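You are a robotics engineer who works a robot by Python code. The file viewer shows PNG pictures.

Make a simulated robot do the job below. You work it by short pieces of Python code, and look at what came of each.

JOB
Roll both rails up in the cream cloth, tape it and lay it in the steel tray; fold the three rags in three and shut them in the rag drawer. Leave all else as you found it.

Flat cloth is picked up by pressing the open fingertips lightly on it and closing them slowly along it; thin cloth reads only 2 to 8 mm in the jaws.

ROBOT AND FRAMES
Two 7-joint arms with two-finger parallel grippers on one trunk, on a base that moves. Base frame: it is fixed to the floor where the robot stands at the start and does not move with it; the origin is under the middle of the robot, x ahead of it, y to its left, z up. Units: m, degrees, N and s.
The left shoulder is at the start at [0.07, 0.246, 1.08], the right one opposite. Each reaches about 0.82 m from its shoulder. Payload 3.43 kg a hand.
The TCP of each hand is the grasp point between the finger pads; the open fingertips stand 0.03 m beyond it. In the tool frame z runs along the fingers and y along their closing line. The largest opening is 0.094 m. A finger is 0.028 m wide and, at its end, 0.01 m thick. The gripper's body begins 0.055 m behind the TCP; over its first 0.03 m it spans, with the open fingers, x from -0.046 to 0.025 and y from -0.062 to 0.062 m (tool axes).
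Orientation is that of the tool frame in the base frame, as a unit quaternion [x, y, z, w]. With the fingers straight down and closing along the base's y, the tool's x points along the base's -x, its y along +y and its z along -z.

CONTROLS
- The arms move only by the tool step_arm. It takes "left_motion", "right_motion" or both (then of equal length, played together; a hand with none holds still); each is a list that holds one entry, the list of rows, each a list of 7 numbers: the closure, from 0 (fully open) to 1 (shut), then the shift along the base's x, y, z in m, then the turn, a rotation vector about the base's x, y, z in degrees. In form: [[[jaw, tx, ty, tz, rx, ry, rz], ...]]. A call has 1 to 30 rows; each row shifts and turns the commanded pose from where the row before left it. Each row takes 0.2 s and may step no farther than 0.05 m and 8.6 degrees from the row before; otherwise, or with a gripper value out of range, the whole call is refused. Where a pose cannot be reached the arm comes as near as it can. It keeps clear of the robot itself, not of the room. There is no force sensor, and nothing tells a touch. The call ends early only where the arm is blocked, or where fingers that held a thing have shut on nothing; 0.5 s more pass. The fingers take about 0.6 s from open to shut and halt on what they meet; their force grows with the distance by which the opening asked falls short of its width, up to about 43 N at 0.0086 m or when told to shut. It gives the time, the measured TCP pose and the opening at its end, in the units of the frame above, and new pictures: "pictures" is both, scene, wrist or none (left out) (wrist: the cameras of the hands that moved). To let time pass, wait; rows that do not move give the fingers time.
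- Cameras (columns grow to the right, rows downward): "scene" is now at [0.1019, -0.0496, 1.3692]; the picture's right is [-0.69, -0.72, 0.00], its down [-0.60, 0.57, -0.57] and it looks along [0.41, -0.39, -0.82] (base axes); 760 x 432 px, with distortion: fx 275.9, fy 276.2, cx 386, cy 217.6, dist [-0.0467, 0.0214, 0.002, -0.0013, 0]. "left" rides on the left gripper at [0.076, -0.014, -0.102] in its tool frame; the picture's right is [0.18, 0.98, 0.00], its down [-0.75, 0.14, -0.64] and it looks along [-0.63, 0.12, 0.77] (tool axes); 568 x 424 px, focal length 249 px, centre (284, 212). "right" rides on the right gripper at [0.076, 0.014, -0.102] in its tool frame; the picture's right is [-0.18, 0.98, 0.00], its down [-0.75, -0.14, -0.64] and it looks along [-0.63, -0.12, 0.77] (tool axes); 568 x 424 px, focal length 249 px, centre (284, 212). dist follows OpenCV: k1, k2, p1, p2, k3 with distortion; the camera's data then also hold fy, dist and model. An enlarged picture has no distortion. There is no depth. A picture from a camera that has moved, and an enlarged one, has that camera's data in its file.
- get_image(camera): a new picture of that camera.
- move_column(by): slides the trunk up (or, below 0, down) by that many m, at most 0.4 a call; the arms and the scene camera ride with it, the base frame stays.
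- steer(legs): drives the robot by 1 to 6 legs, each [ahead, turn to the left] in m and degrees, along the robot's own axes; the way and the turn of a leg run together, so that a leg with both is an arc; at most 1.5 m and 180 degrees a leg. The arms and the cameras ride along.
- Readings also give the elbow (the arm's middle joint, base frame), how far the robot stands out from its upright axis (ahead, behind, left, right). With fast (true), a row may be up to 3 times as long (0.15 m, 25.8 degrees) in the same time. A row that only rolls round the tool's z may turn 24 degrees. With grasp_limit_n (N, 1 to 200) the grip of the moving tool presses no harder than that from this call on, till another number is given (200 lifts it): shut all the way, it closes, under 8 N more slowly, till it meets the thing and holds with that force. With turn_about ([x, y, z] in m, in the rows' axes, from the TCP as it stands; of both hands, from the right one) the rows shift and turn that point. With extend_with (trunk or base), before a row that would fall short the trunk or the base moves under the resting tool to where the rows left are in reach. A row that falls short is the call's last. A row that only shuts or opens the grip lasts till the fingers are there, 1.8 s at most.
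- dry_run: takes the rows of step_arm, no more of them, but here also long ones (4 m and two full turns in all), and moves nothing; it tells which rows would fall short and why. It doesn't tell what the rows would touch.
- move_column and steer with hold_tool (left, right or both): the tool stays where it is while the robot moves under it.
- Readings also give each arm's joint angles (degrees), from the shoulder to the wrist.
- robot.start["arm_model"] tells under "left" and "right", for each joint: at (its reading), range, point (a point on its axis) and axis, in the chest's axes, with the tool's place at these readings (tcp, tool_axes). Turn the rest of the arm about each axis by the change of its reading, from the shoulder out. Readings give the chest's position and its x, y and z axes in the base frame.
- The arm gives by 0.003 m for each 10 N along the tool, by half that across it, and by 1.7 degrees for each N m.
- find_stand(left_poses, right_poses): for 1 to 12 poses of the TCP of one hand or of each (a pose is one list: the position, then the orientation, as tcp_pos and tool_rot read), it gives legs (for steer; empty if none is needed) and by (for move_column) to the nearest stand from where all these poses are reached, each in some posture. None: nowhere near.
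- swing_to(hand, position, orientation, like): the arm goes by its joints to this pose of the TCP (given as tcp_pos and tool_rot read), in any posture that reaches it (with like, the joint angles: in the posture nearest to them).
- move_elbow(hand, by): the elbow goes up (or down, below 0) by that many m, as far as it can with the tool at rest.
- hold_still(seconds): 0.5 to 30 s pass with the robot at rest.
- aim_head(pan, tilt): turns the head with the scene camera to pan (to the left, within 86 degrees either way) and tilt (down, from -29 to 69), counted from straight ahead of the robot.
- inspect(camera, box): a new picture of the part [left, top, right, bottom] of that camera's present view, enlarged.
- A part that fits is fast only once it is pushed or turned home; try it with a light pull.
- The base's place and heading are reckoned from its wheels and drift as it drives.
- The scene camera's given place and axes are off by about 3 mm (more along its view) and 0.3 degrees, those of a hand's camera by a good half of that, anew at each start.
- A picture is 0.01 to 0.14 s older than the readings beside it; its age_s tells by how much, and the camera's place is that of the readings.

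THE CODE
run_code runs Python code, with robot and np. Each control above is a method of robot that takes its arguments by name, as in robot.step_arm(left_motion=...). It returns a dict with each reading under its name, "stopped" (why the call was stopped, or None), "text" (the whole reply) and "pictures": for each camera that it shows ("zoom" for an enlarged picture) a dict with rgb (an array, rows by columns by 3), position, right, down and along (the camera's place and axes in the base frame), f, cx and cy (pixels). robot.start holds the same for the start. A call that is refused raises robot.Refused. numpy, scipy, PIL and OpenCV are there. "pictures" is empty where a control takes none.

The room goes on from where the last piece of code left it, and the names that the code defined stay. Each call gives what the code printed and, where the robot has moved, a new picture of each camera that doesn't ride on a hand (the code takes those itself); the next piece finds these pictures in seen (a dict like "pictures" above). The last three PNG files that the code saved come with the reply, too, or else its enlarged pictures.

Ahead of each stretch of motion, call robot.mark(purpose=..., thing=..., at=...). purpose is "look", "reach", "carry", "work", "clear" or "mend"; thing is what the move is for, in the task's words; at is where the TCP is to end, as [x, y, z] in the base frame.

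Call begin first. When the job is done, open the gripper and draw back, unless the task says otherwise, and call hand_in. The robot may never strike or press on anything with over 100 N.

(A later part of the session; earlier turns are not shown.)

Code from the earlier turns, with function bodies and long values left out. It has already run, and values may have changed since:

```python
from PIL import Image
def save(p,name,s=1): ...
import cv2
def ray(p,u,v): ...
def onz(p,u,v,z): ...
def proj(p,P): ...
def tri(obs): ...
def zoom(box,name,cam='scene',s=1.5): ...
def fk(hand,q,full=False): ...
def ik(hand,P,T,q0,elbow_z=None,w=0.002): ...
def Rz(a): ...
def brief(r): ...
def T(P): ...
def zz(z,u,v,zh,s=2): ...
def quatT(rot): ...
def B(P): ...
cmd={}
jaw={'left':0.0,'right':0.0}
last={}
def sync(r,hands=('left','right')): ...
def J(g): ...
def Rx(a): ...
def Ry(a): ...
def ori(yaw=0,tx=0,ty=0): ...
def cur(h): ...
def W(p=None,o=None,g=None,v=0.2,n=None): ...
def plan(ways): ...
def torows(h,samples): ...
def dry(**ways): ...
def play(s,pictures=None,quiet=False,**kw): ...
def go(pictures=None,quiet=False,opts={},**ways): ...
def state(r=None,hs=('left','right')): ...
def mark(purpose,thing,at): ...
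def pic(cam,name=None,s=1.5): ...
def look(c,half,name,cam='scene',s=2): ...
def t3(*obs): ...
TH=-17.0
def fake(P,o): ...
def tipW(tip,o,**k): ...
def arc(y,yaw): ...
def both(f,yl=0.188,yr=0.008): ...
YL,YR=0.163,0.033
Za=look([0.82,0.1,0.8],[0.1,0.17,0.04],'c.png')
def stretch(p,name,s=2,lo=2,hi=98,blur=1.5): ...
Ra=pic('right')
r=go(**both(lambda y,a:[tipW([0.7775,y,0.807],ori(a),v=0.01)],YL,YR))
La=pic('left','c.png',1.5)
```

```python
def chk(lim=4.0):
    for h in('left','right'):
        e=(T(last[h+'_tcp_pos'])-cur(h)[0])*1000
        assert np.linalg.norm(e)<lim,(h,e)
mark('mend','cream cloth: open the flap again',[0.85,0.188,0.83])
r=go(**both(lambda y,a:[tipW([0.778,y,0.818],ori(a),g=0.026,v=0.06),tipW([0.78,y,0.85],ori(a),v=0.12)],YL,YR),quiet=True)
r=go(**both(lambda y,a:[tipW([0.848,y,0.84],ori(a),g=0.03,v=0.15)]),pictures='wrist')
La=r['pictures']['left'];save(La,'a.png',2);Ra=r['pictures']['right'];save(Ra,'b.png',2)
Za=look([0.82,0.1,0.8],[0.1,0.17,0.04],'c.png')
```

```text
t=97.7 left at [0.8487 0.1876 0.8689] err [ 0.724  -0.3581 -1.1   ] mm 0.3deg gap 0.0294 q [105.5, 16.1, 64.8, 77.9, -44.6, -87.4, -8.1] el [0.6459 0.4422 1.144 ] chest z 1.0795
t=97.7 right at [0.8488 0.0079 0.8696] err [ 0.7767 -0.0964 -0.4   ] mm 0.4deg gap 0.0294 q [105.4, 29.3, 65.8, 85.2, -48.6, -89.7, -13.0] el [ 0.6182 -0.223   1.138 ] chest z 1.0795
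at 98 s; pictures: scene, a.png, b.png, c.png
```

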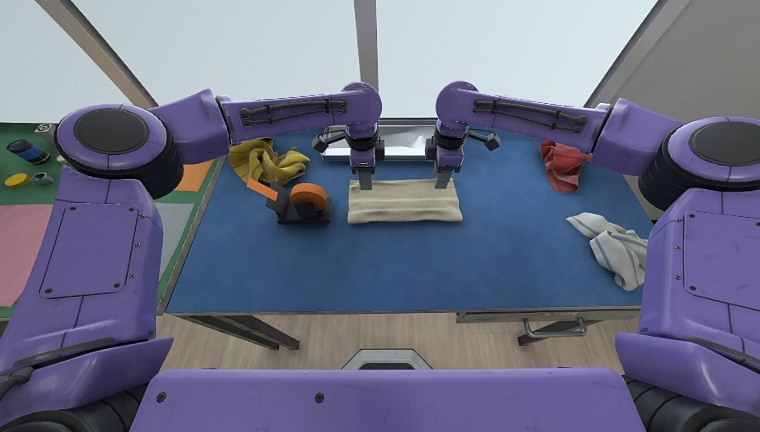

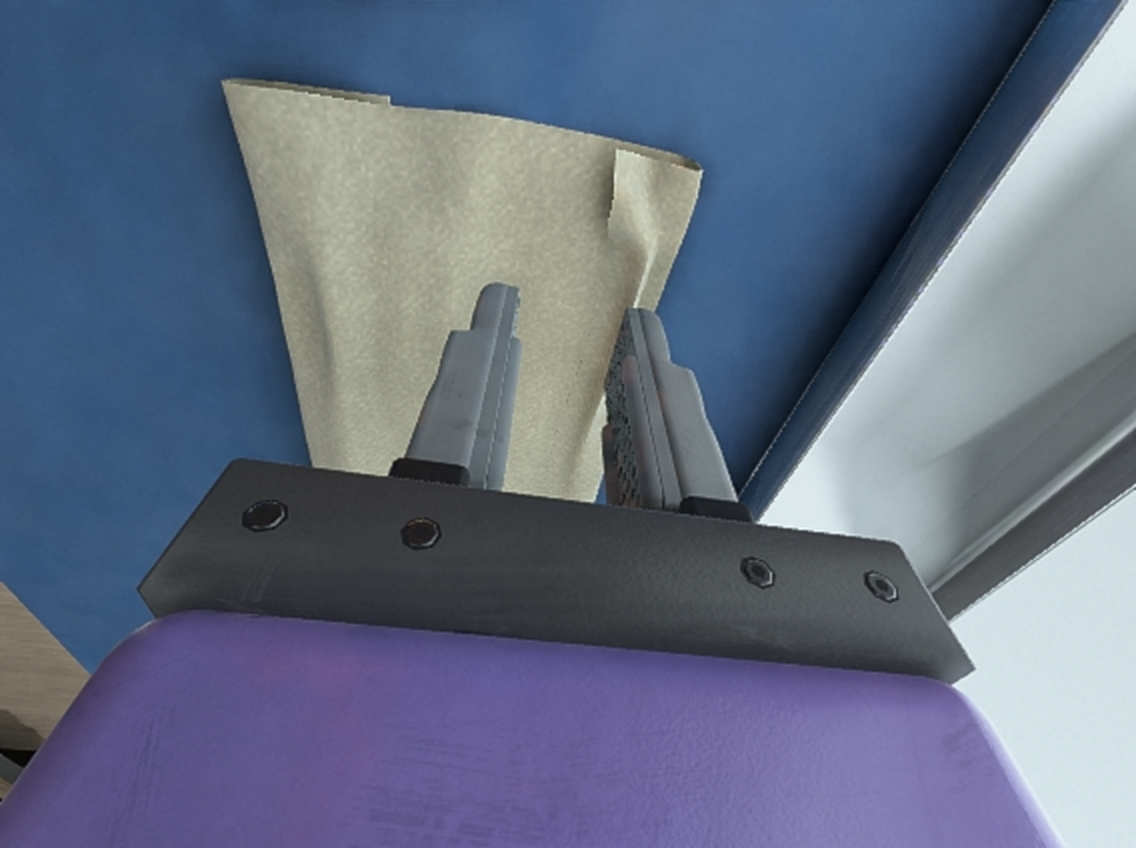

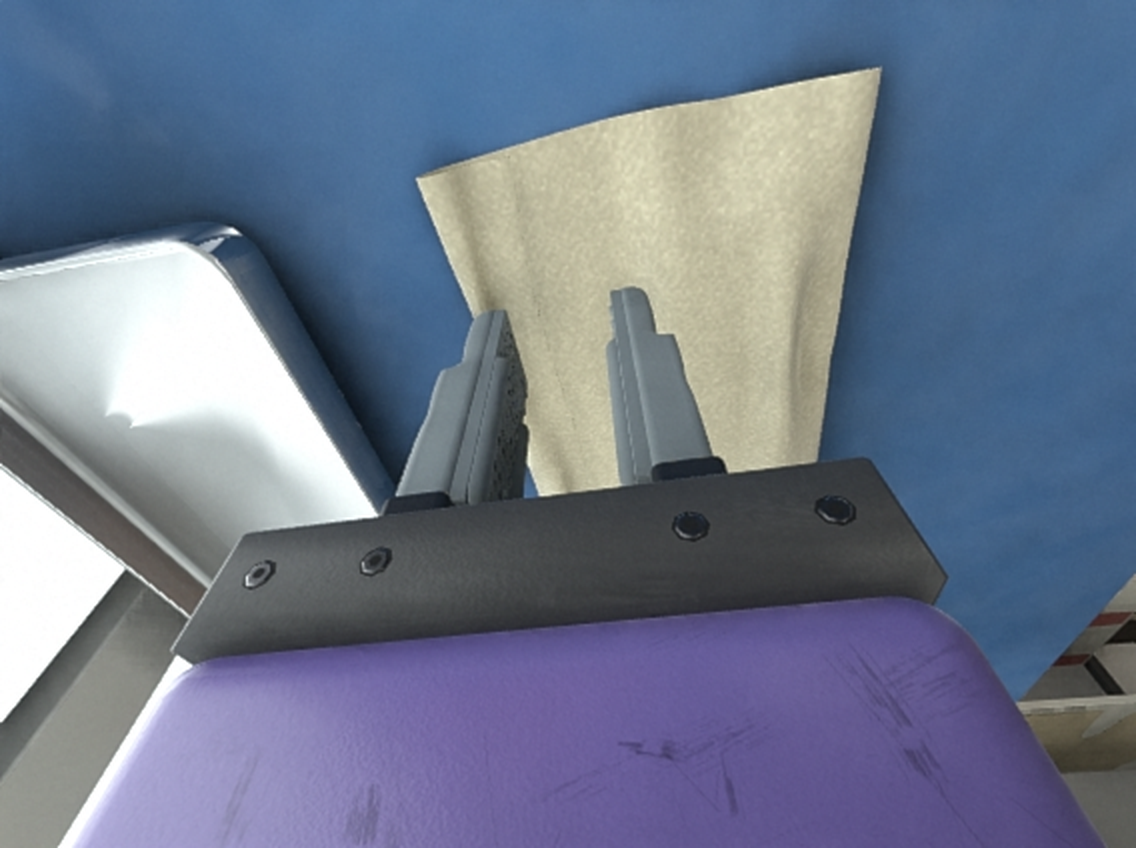

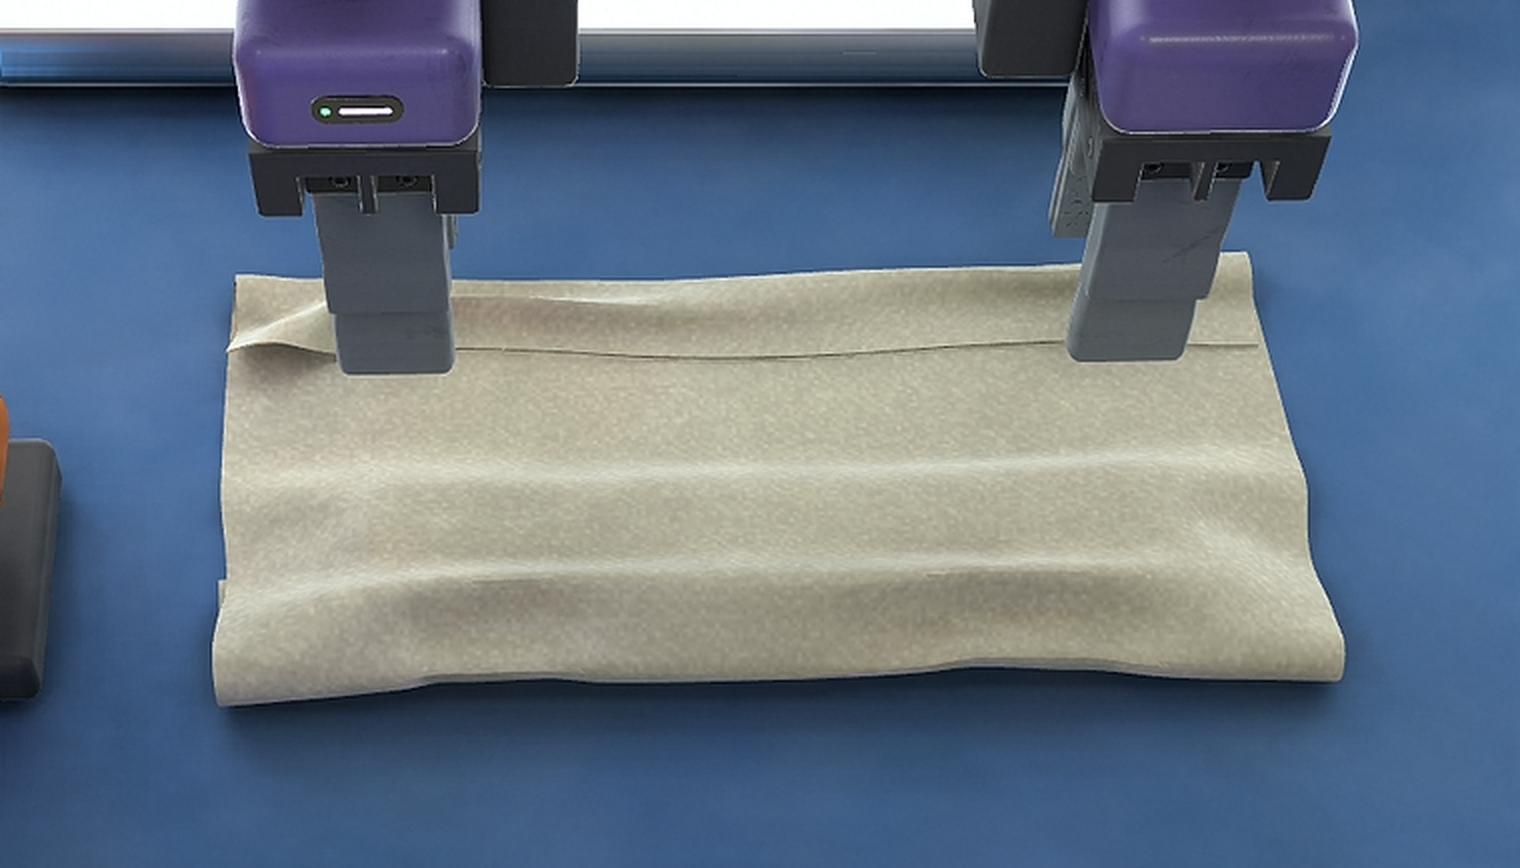

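```python
print(zz(Za,400,348,0.803),zz(Za,400,278,0.803),zz(Za,1130,342,0.803),zz(Za,1130,260,0.803))
print(zz(La,590,350,0.803),zz(La,660,295,0.803),zz(Ra,535,290,0.803),zz(Ra,470,305,0.803))
xl,xr=0.864,0.868
r=go(left=[tipW([xl,0.188,0.815],ori(-90),g=0.024,v=0.1),tipW([xl,0.188,0.7998],ori(-90),v=0.04),W(n=1)],right=[tipW([xr,0.008,0.815],ori(90),g=0.024,v=0.1),tipW([xr,0.008,0.7998],ori(90),v=0.04),W(n=1)]);chk(5)
La=pic('left','a.png',1.5)
r=go(left=[tipW([xl+0.008,0.188,0.7998],ori(-90),g=0,n=5),W(n=2),tipW([xl+0.003,0.188,0.83],ori(-90),v=0.06)],right=[tipW([xr+0.008,0.008,0.7998],ori(90),g=0,n=5),W(n=2),tipW([xr+0.003,0.008,0.83],ori(90),v=0.06)],pictures='wrist',opts=dict(grasp_limit_n=30))
La=r['pictures']['left'];save(La,'b.png',1.5);Ra=r['pictures']['right'];save(Ra,'c.png',1.5)
```

```text
[0.8567 0.1881 0.803 ] [0.8805 0.1886 0.803 ] [ 0.8563 -0.0045  0.803 ] [ 0.8843 -0.0079  0.803 ]
[0.861  0.1654 0.803 ] [0.8811 0.1929 0.803 ] [0.862  0.0068 0.803 ] [0.887  0.0081 0.803 ]
t=99.4 left at [0.8648 0.1872 0.8317] err [ 0.8466 -0.7619  1.9   ] mm 0.6deg gap 0.0223 q [101.0, 13.3, 63.1, 71.9, -47.3, -83.7, -12.1] el [0.6522 0.4284 1.122 ] chest z 1.0795
t=99.4 right at [0.8682 0.0087 0.8311] err [0.1879 0.7143 1.3   ] mm 0.4deg gap 0.0233 q [100.5, 25.7, 64.6, 78.1, -51.3, -85.5, -17.5] el [ 0.63   -0.2068  1.117 ] chest z 1.0795
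t=102.0 left at [0.8678 0.1872 0.8592] err [ 0.7874 -0.804  -0.8   ] mm 0.2deg gap 0.0025 q [103.0, 13.7, 64.9, 71.6, -44.7, -87.7, -11.1] el [0.6497 0.4297 1.133 ] chest z 1.08
t=102.0 right at [0.872  0.0086 0.8602] err [0.9814 0.6193 0.2   ] mm 0.3deg gap 0.0023 q [102.8, 26.1, 66.1, 77.8, -48.3, -89.4, -16.8] el [ 0.6271 -0.2077  1.129 ] chest z 1.08
at 102 s; pictures: scene, a.png, b.png, c.png
```

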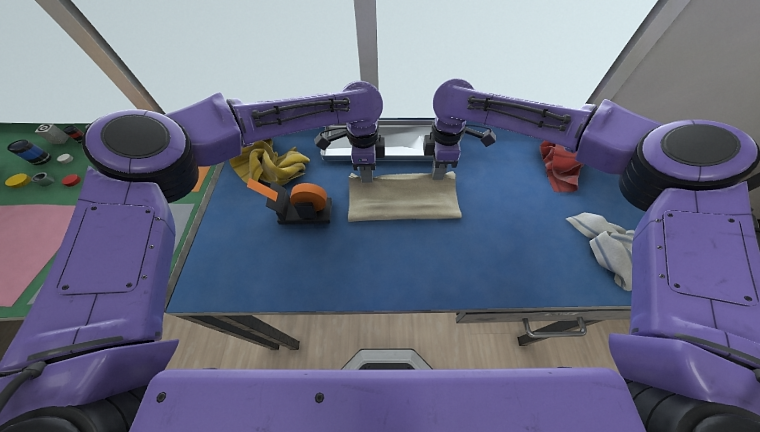

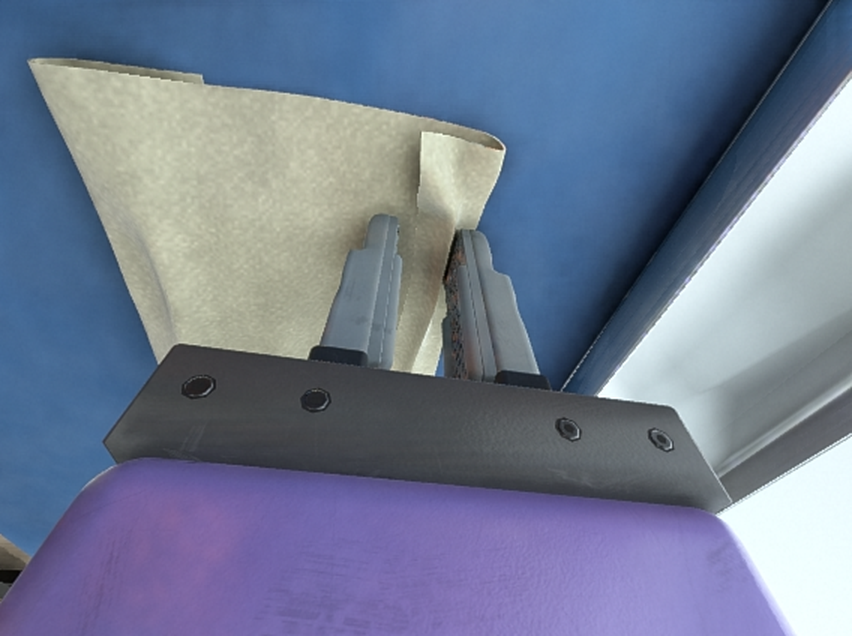

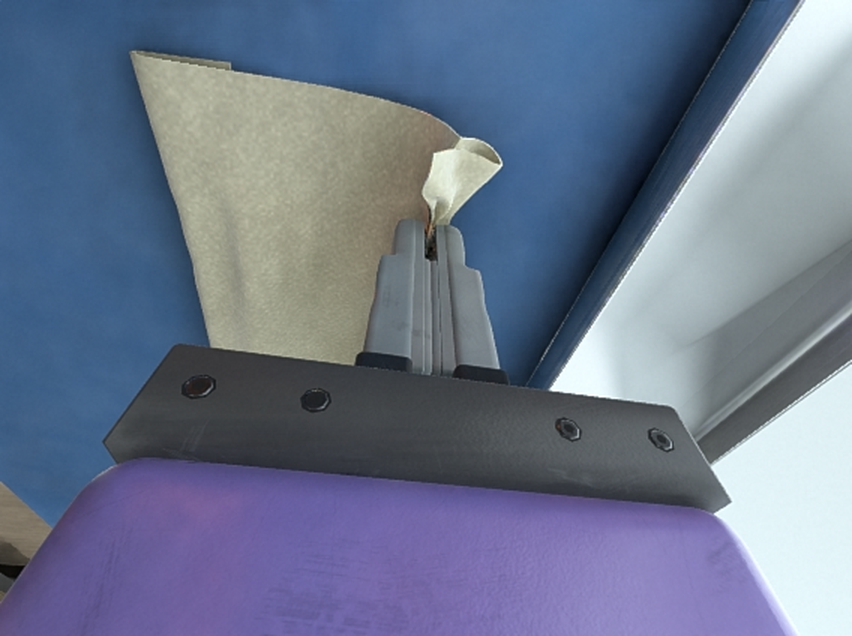

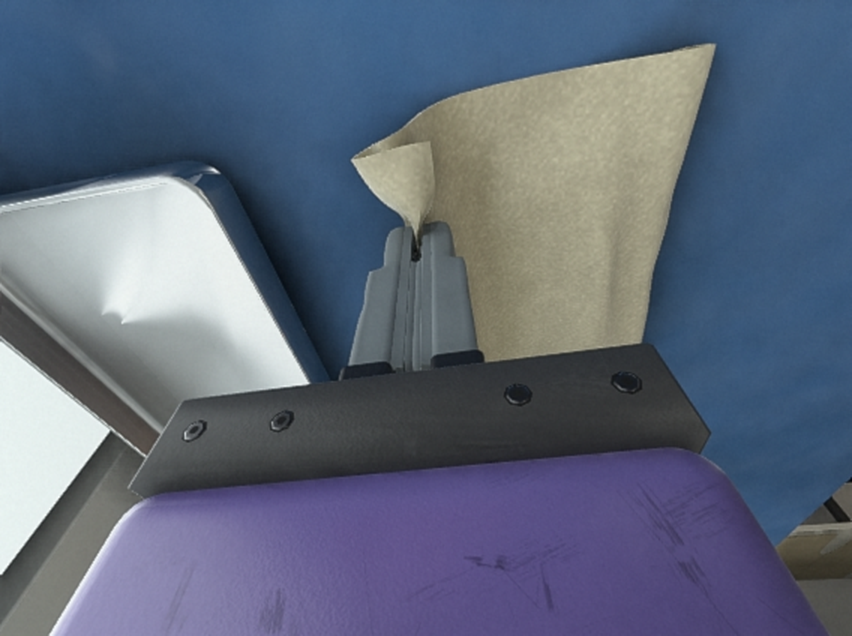

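```python
mark('mend','cream cloth: open the flap again',[0.61,0.188,0.84])
r=go(**both(lambda y,a:[tipW([x,y,z],ori(a),v=0.15) for x,z in((0.84,0.875),(0.79,0.905),(0.73,0.91),(0.68,0.89),(0.64,0.85),(0.62,0.82))]),pictures='wrist')
La=r['pictures']['left'];save(La,'a.png',1.5);Ra=r['pictures']['right'];save(Ra,'b.png',1.5)
Za=look([0.70,0.1,0.8],[0.14,0.17,0.04],'c.png')
```

```text
t=105.1 left at [0.6205 0.1871 0.8495] err [ 0.512  -0.9047 -0.5   ] mm 0.2deg gap 0.0025 q [118.1, 24.6, 59.8, 128.4, -59.4, -72.0, 25.1] el [0.6163 0.4844 1.196 ] chest z 1.0798
t=105.1 right at [0.6205 0.0083 0.8506] err [0.4929 0.2762 0.6   ] mm 0.3deg gap 0.0023 q [115.1, 47.4, 58.6, 137.4, -63.9, -82.4, 18.1] el [ 0.5593 -0.3006  1.157 ] chest z 1.0798
at 105 s; pictures: scene, a.png, b.png, c.png
```

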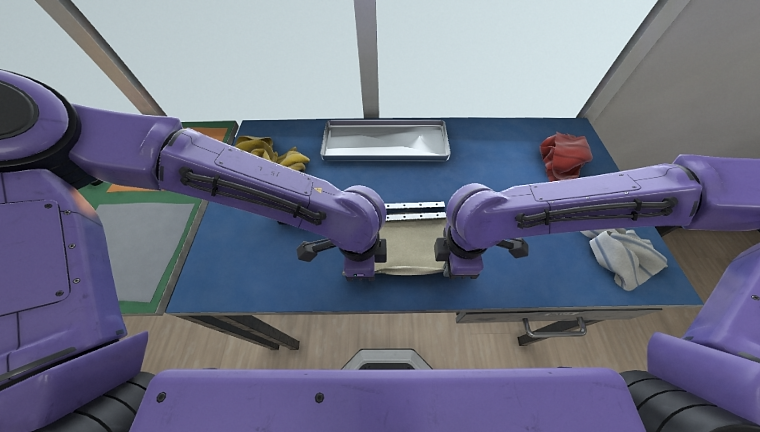

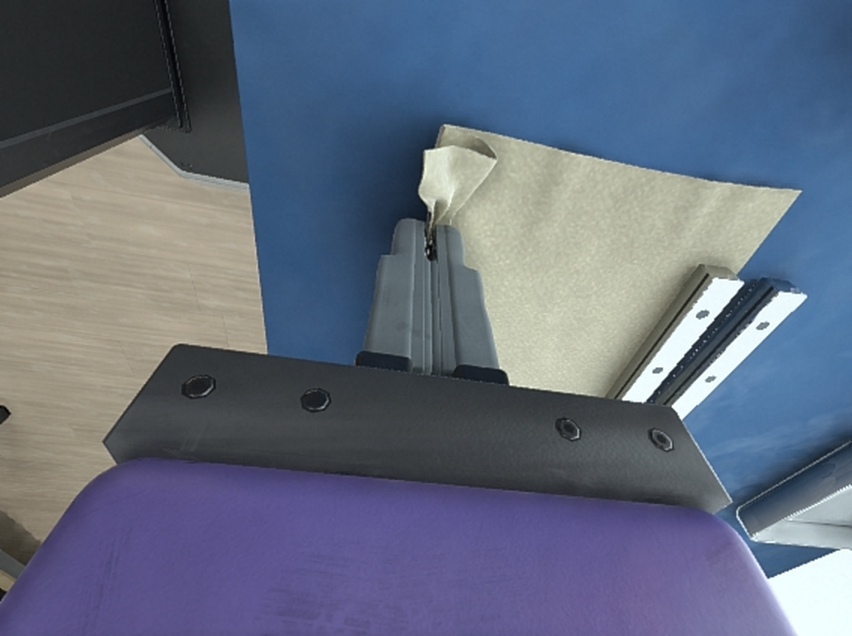

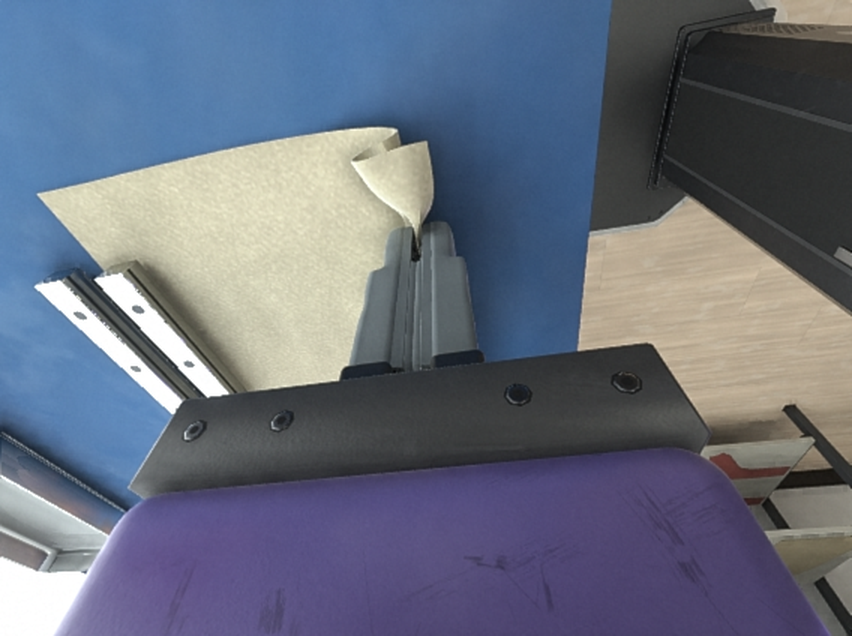

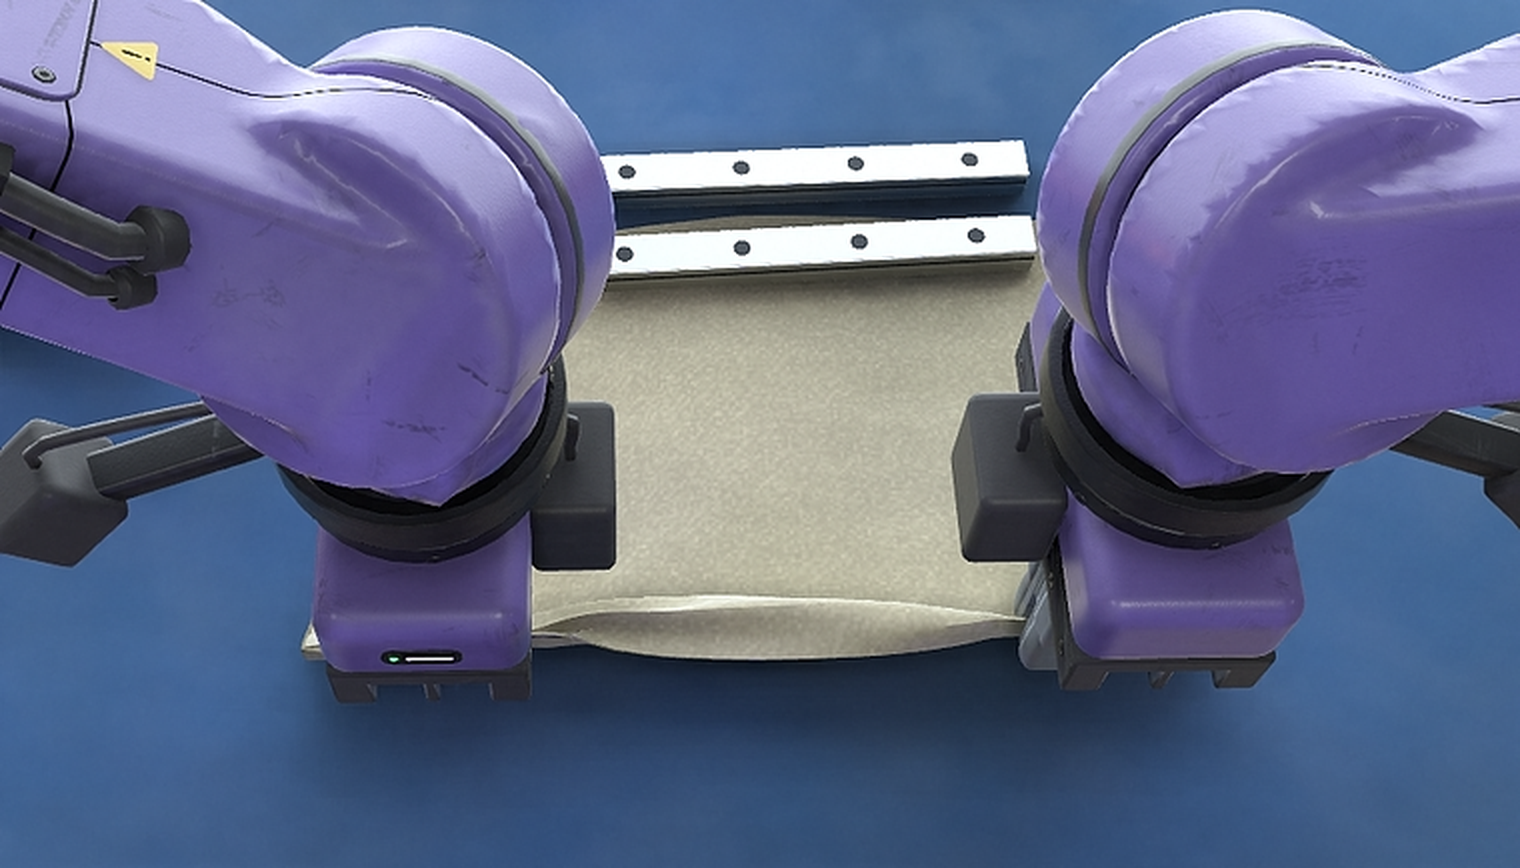

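```python
r=go(**both(lambda y,a:[tipW([0.592,y,0.81],ori(a),v=0.06)]),pictures='wrist')
La=r['pictures']['left'];save(La,'a.png',1.5);Ra=r['pictures']['right'];save(Ra,'b.png',1.5)
```

```text
t=106.7 left at [0.593  0.1871 0.8396] err [ 1.0223 -0.9436 -0.4   ] mm 0.2deg gap 0.0025 q [117.5, 23.3, 59.4, 132.5, -63.2, -70.2, 30.7] el [0.619  0.4789 1.194 ] chest z 1.0805
t=106.7 right at [0.5934 0.0077 0.8405] err [ 1.3698 -0.2781  0.5   ] mm 0.3deg gap 0.0023 q [114.9, 47.6, 56.5, 142.1, -68.1, -80.7, 22.4] el [ 0.5587 -0.3019  1.156 ] chest z 1.0805
at 107 s; pictures: scene, a.png, b.png
```

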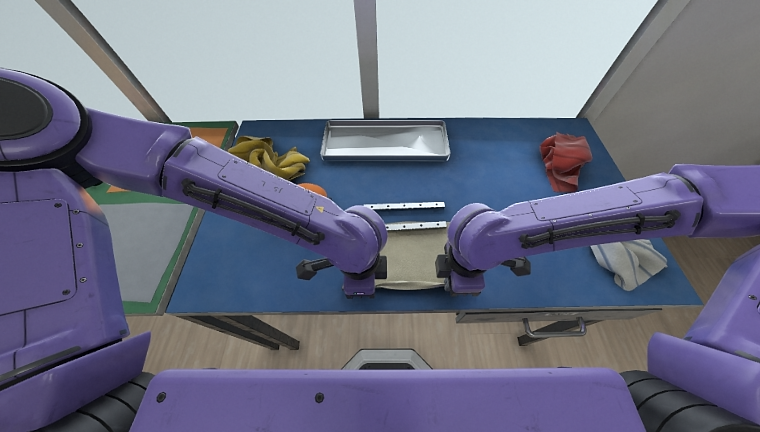

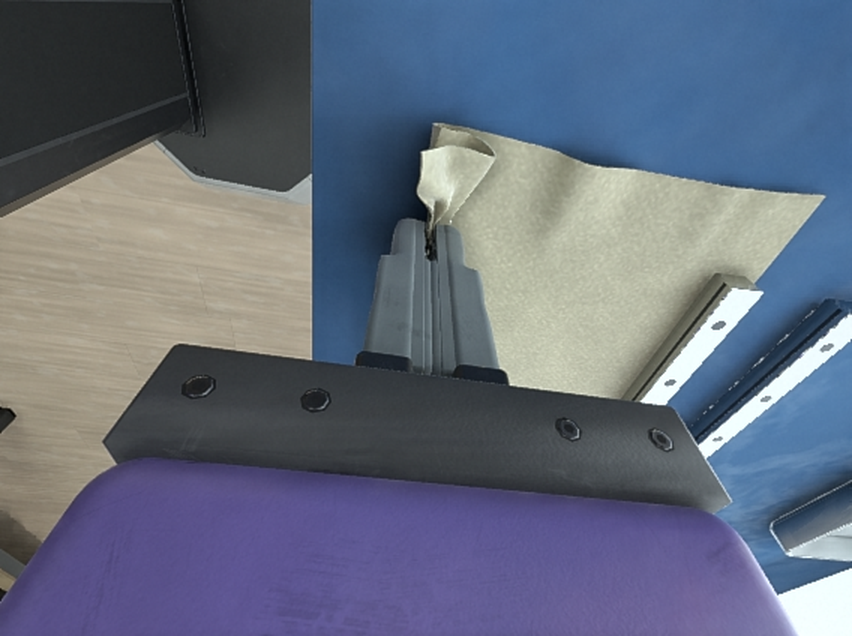

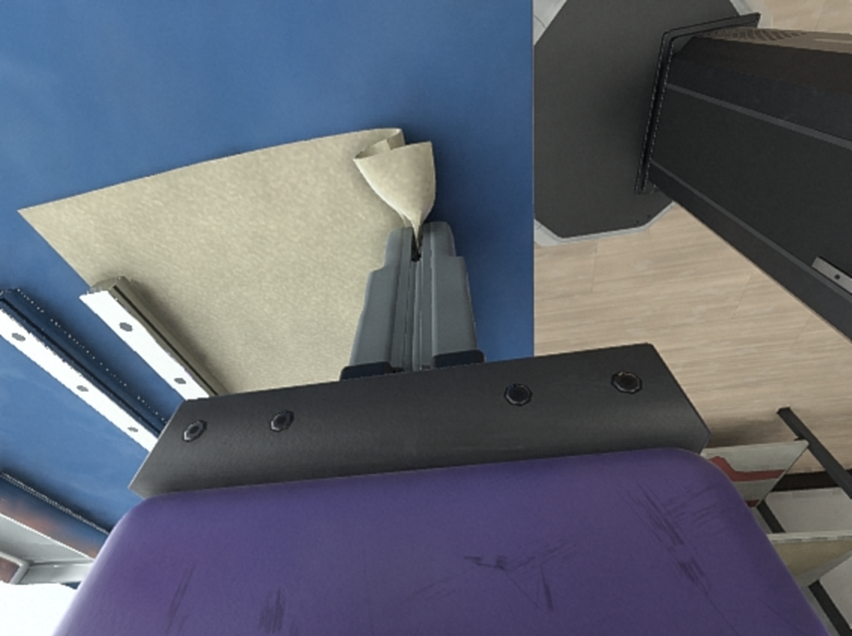

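```python
mark('clear','cream cloth',[0.58,0.188,0.87])
r=go(**both(lambda y,a:[tipW([0.593,y,0.806],ori(a),g=0.016,n=2),W(n=1),tipW([0.577,y,0.806],ori(a),v=0.04),tipW([0.58,y,0.85],ori(a),v=0.12)]),quiet=True)
mark('reach','rails',[0.80,0.098,0.88])
r=go(left=[tipW([0.68,0.16,0.87],ori(-90),g=0.04),tipW([0.795,0.10,0.85],ori(-90))],right=[tipW([0.62,-0.06,0.88],ori(90)),tipW([0.66,-0.13,0.89],ori(90))],pictures='wrist')
La=r['pictures']['left'];save(La,'a.png',2);Ra=r['pictures']['right'];save(Ra,'b.png',2)
Za=look([0.68,0.1,0.8],[0.15,0.17,0.04],'c.png')
```

```text
t=110.9 left at [0.7913 0.0982 0.8429] err [ -3.7464  -1.7675 -37.1   ] mm 0.2deg gap 0.0395 q [103.7, 4.8, 65.1, 79.3, -47.2, -83.0, 2.9] el [0.6521 0.3845 1.137 ] chest z 1.0799
t=110.9 right at [ 0.6622 -0.1302  0.8769] err [  2.196   -0.1809 -43.1   ] mm 0.3deg gap 0.0164 q [123.5, 76.4, 52.4, 133.4, -58.2, -97.7, -6.4] el [ 0.4432 -0.379   1.115 ] chest z 1.0799
at 111 s; pictures: scene, a.png, b.png, c.png
```

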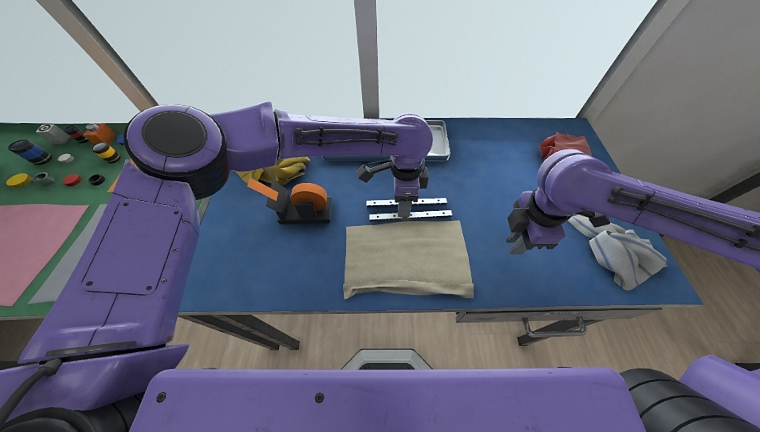

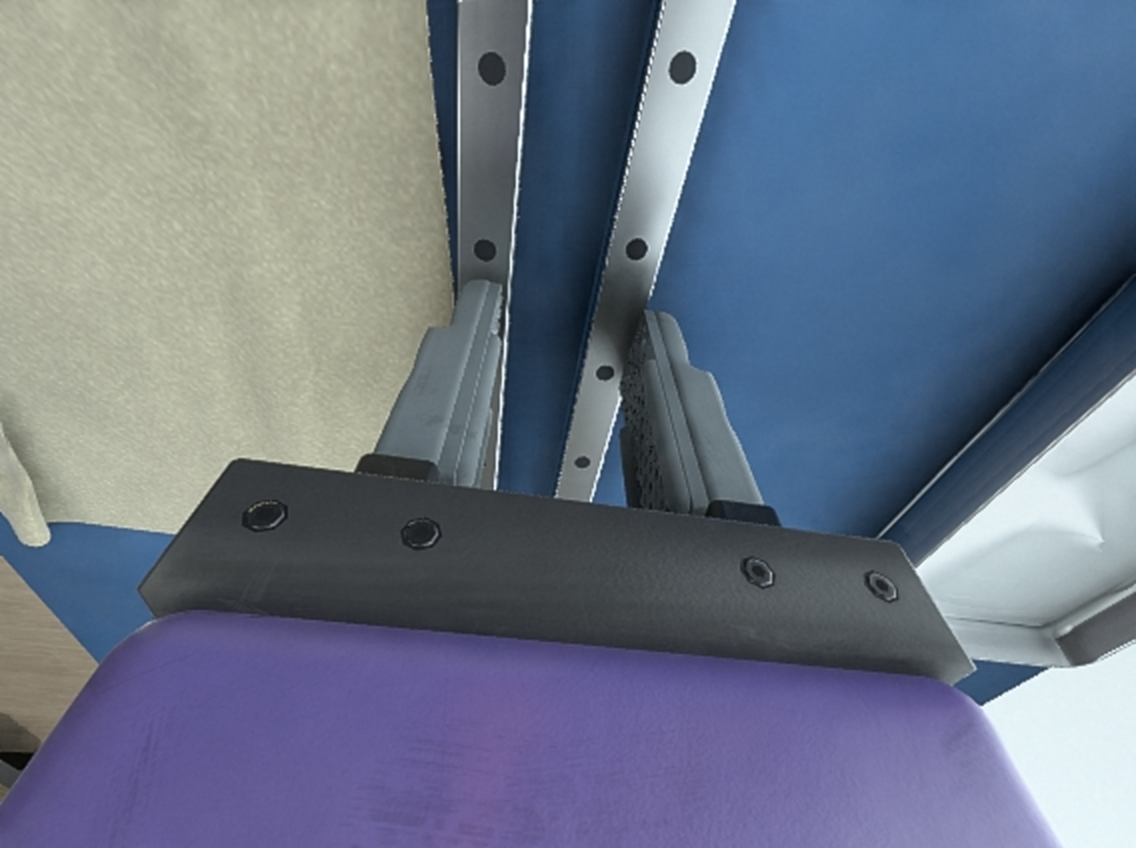

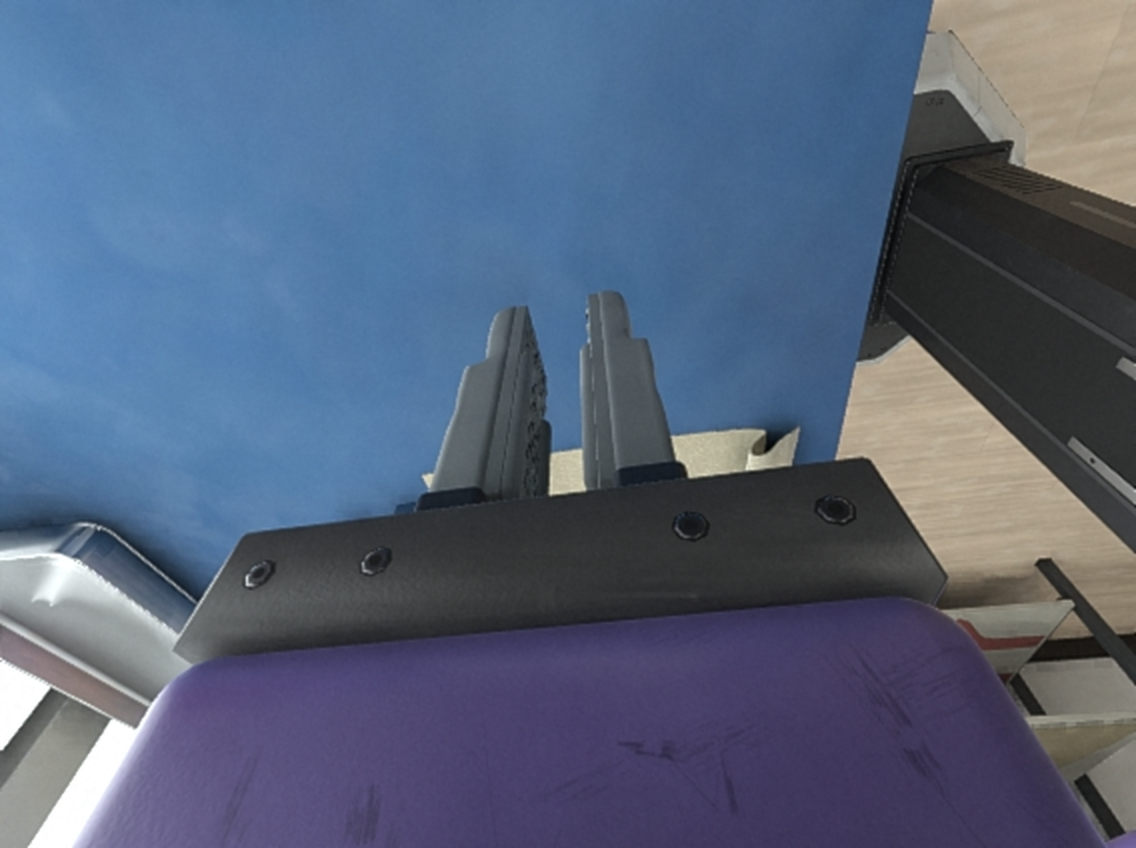

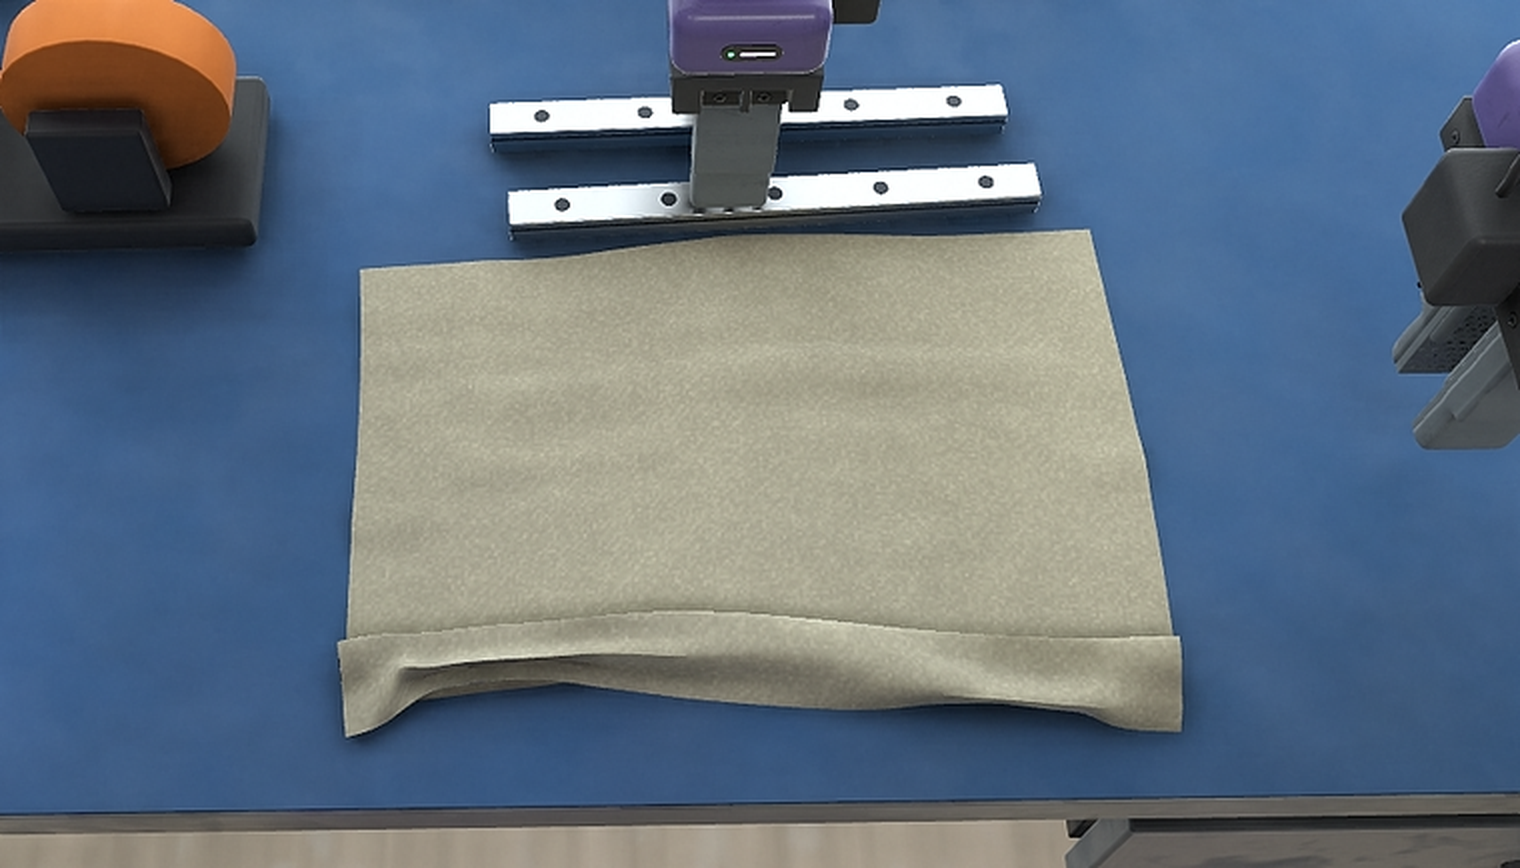

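```python
def play(s,pictures=None,quiet=False,tol=6.0,**kw):
    n=len(next(iter(s.values())));i=0
    while i<n:
        m=min(30,n-i)
        a={h+'_motion':[torows(h,s[h][i:i+m])] for h in s}
        if pictures and i+m>=n:a['pictures']=pictures
        r=robot.step_arm(**a,**kw);last.update(r)
        for h in s:
            p,o,j=s[h][i+m-1];cmd[h]=(B(p),Rz(TH)*o);jaw[h]=j
        extra=[l for l in r['text'].split('\n') if not l.startswith(('time_s','left_','right_','left joints','right joints','trunk travel','robot x','stands out','chest','head pan'))]
        if extra: print('NOTE',extra)
        err=max(np.linalg.norm(np.array(r[h+'_tcp_pos'])-cmd[h][0])*1000 for h in s)
        if r['stopped'] or 'short' in r['text']:
            state(r,list(s));sync(r,list(s));raise RuntimeError('stopped or short')
        if err>tol:
            state(r,list(s));raise RuntimeError('off by %.1f mm'%err)
        i+=m
    if not quiet: state(r,list(s))
    return r
def go(pictures=None,quiet=False,opts={},tol=6.0,**ways): return play(plan(ways),pictures,quiet,tol,**opts)
sync(last)
mark('mend','rails',[0.787,0.092,0.87])
r=go(left=[W([0.791,0.098,0.865],v=0.1),W([0.787,0.092,0.875],g=0.066,n=2),W(n=1)],pictures='wrist',tol=15);sync(r)
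La=r['pictures']['left'];save(La,'a.png',2)
for n,(u,v) in dict(fl=(360,270),f2=(560,256),fm=(740,236),f4=(940,237),fr=(1090,230),nl=(346,737),nm=(780,706),nr=(1182,731),ul=(340,641),u2=(480,626),um=(700,611),u4=(1040,637),ur=(1180,636)).items(): print(n,zz(Za,u,v,0.802))
```

```text
t=112.4 left at [0.7888 0.0923 0.8681] err [ 1.7654  0.3478 -6.9   ] mm 0.2deg gap 0.0661 q [106.2, 4.8, 66.9, 79.9, -44.2, -86.0, 4.5] el [0.6489 0.3845 1.149 ] chest z 1.0794
fl [0.74   0.2336 0.802 ]
f2 [0.7451 0.16   0.802 ]
fm [0.7529 0.0928 0.802 ]
f4 [0.7516 0.0183 0.802 ]
fr [ 0.7539 -0.0381  0.802 ]
nl [0.5686 0.2271 0.802 ]
nm [0.5767 0.0888 0.802 ]
nr [ 0.5672 -0.0384  0.802 ]
ul [0.5998 0.2312 0.802 ]
u2 [0.6043 0.1856 0.802 ]
um [0.6085 0.1133 0.802 ]
u4 [0.5983 0.0024 0.802 ]
ur [ 0.5981 -0.0434  0.802 ]
at 112 s; pictures: scene, a.png
```

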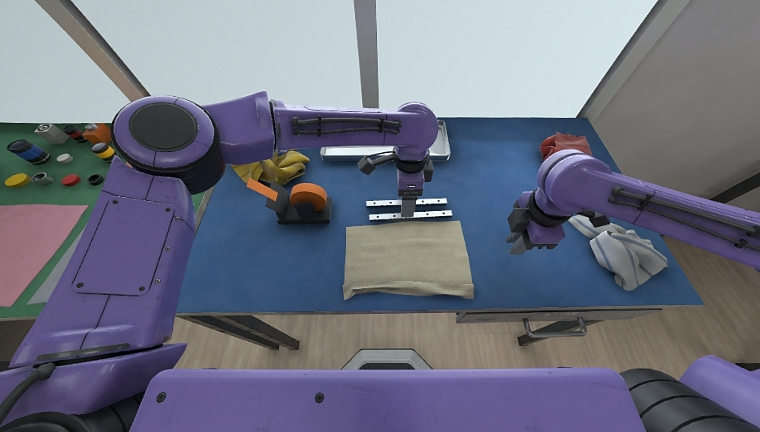

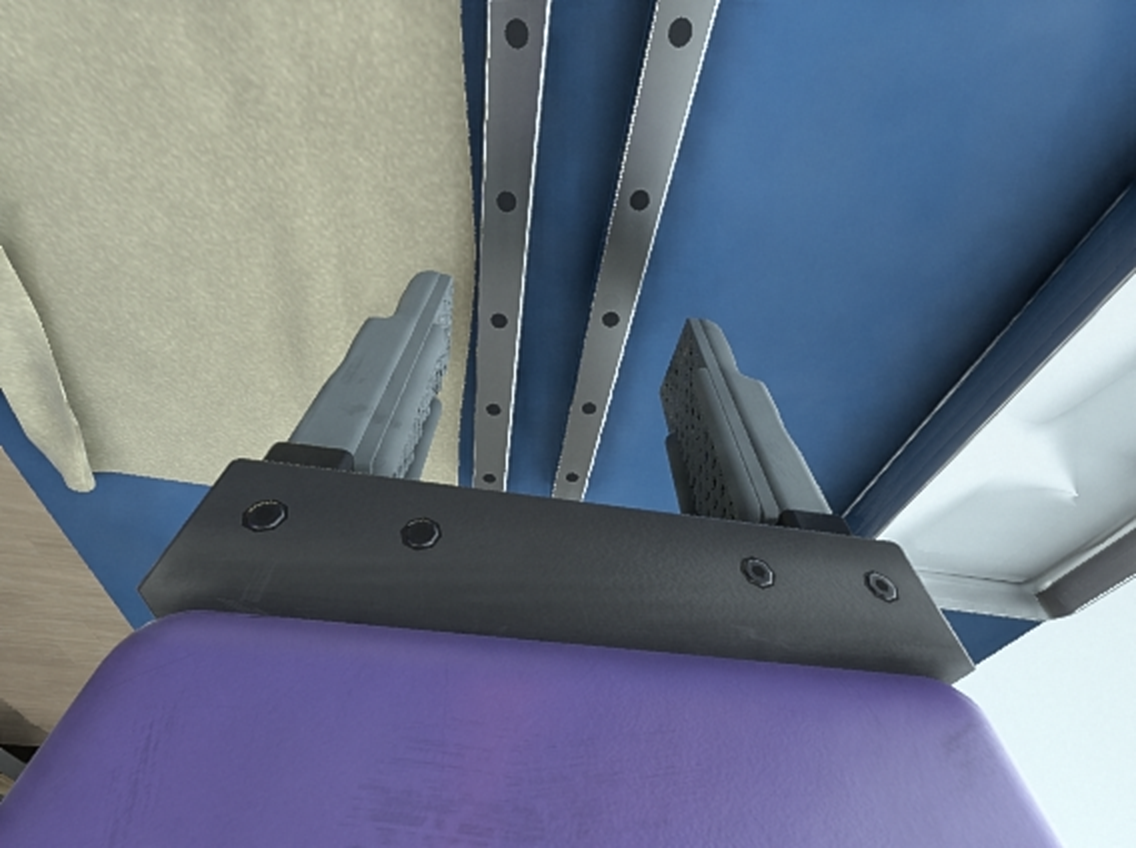

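```python
hn=np.array([zz(La,*a,0.812) for a in((516,33),(506,201),(499,320),(493,409),(488,478))]);hf=np.array([zz(La,*a,0.812) for a in((680,32),(639,200),(610,319),(589,408),(572,478))]);print(hn,hf)
c=(hn[2]+hf[2])/2;yaw=np.degrees(np.arctan2(-(hn[0]+hf[0]-hn[4]-hf[4])[0],(hn[0]+hf[0]-hn[4]-hf[4])[1]));print(c,yaw)
x=c[0]+0.0015;o=ori(-90+yaw)
mark('mend','both rails: back onto the cloth',[x,c[1],0.832])
r=go(left=[tipW([x,c[1],0.818],o,g=0.06,v=0.08),W(n=1)],quiet=True,tol=3)
r=go(left=[tipW([x,c[1],0.8022],o,v=0.04),W(n=1)],tol=3)
r=go(left=[W(g=0.028,n=5),W(g=0,n=1),W(n=2),tipW([x,c[1],0.815],o,v=0.03)],opts=dict(grasp_limit_n=35),pictures='wrist')
save(r['pictures']['left'],'a.png',1.5)
```

```text
[[0.7613 0.1628 0.812 ]
 [0.7632 0.1224 0.812 ]
 [0.7651 0.0821 0.812 ]
 [0.7667 0.0414 0.812 ]
 [0.7682 0.0007 0.812 ]] [[0.8016 0.1707 0.812 ]
 [0.8026 0.1303 0.812 ]
 [0.8036 0.0899 0.812 ]
 [0.8049 0.0493 0.812 ]
 [0.806  0.0079 0.812 ]]
[0.7844 0.086  0.812 ] 2.008507782808492
t=114.0 left at [0.7855 0.0858 0.8327] err [-0.3264 -0.1358  0.5   ] mm 0.3deg gap 0.0603 q [103.4, 2.5, 64.2, 78.6, -47.1, -81.6, 5.0] el [0.6515 0.3728 1.134 ] chest z 1.0794
t=122.6 left at [0.786  0.0862 0.8435] err [ 0.1889  0.2309 -1.5   ] mm 0.3deg gap 0.0294 q [104.0, 3.0, 65.3, 78.9, -46.4, -83.2, 5.6] el [0.6506 0.3756 1.138 ] chest z 1.0798
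at 123 s; pictures: scene, a.png
```

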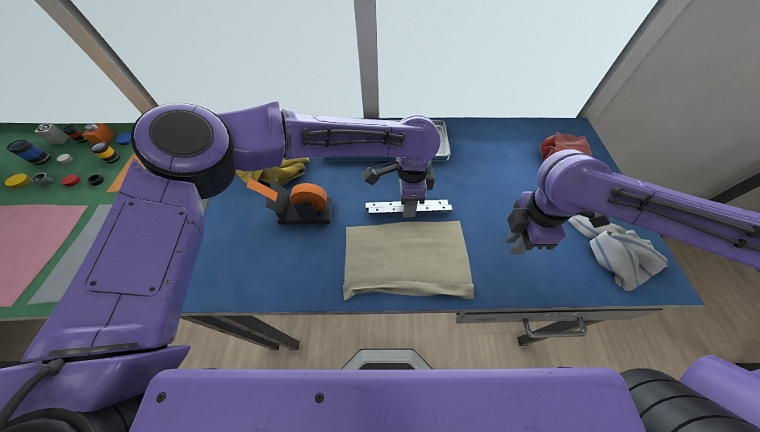

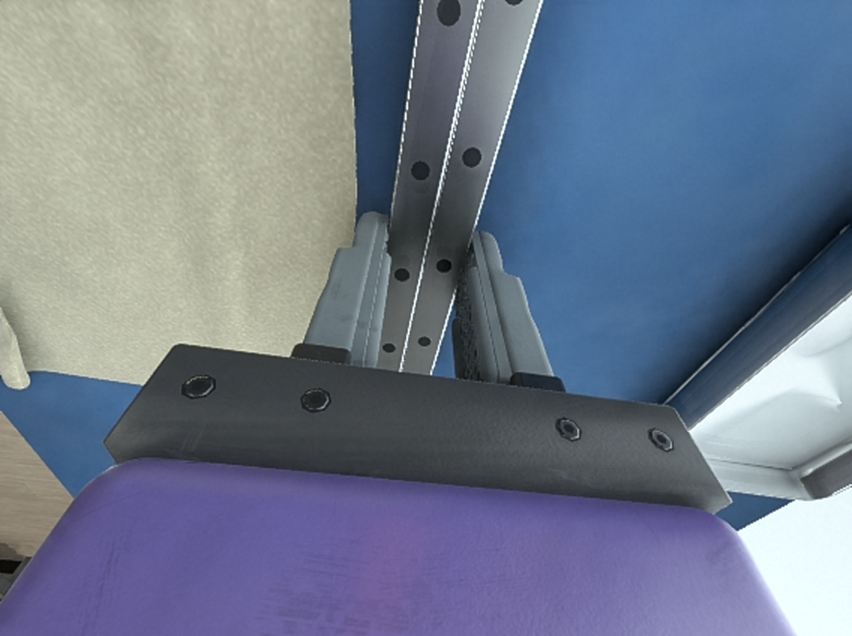

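```python
mark('carry','both rails onto the cream cloth',[0.678,0.096,0.833])
o=ori(-89)
r=go(left=[tipW([0.775,0.087,0.825],o,v=0.08),tipW([0.69,0.095,0.825],o,v=0.12),tipW([0.678,0.096,0.815],o,v=0.06),tipW([0.678,0.096,0.8035],o,v=0.03),W(n=1)])
mark('clear','both rails',[0.68,0.10,0.87])
r=go(left=[W(g=0.04,n=1),W(n=1),tipW([0.678,0.096,0.83],o,v=0.1)],quiet=True)
mark('reach','cream cloth, far edge',[0.728,0.18,0.83])
r=go(left=[tipW([0.715,0.165,0.84],o,g=0.022),tipW([0.728,0.180,0.818],o,v=0.12),W(n=1)],right=[tipW([0.73,-0.01,0.845],ori(91),g=0.022),tipW([0.736,0.012,0.818],ori(91),v=0.12),W(n=1)],pictures='wrist')
La=r['pictures']['left'];save(La,'a.png',2);Ra=r['pictures']['right'];save(Ra,'b.png',2)
```

```text
t=124.7 left at [0.6783 0.0959 0.8326] err [ 0.2983 -0.0942 -0.9   ] mm 0.2deg gap 0.0294 q [110.2, 7.1, 63.2, 104.0, -53.6, -74.1, 20.7] el [0.6442 0.3967 1.168 ] chest z 1.0801
t=128.7 left at [0.7277 0.1801 0.8481] err [-0.2692  0.1391  0.1   ] mm 0.2deg gap 0.0214 q [111.9, 22.4, 60.8, 107.1, -53.3, -77.2, 9.7] el [0.63   0.4739 1.17  ] chest z 1.0797
t=128.7 right at [0.7341 0.0121 0.8487] err [-1.8507  0.072   0.7   ] mm 0.2deg gap 0.0223 q [111.7, 39.0, 59.7, 113.6, -56.9, -81.5, -0.3] el [ 0.588  -0.2678  1.155 ] chest z 1.0797
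at 129 s; pictures: scene, a.png, b.png
```

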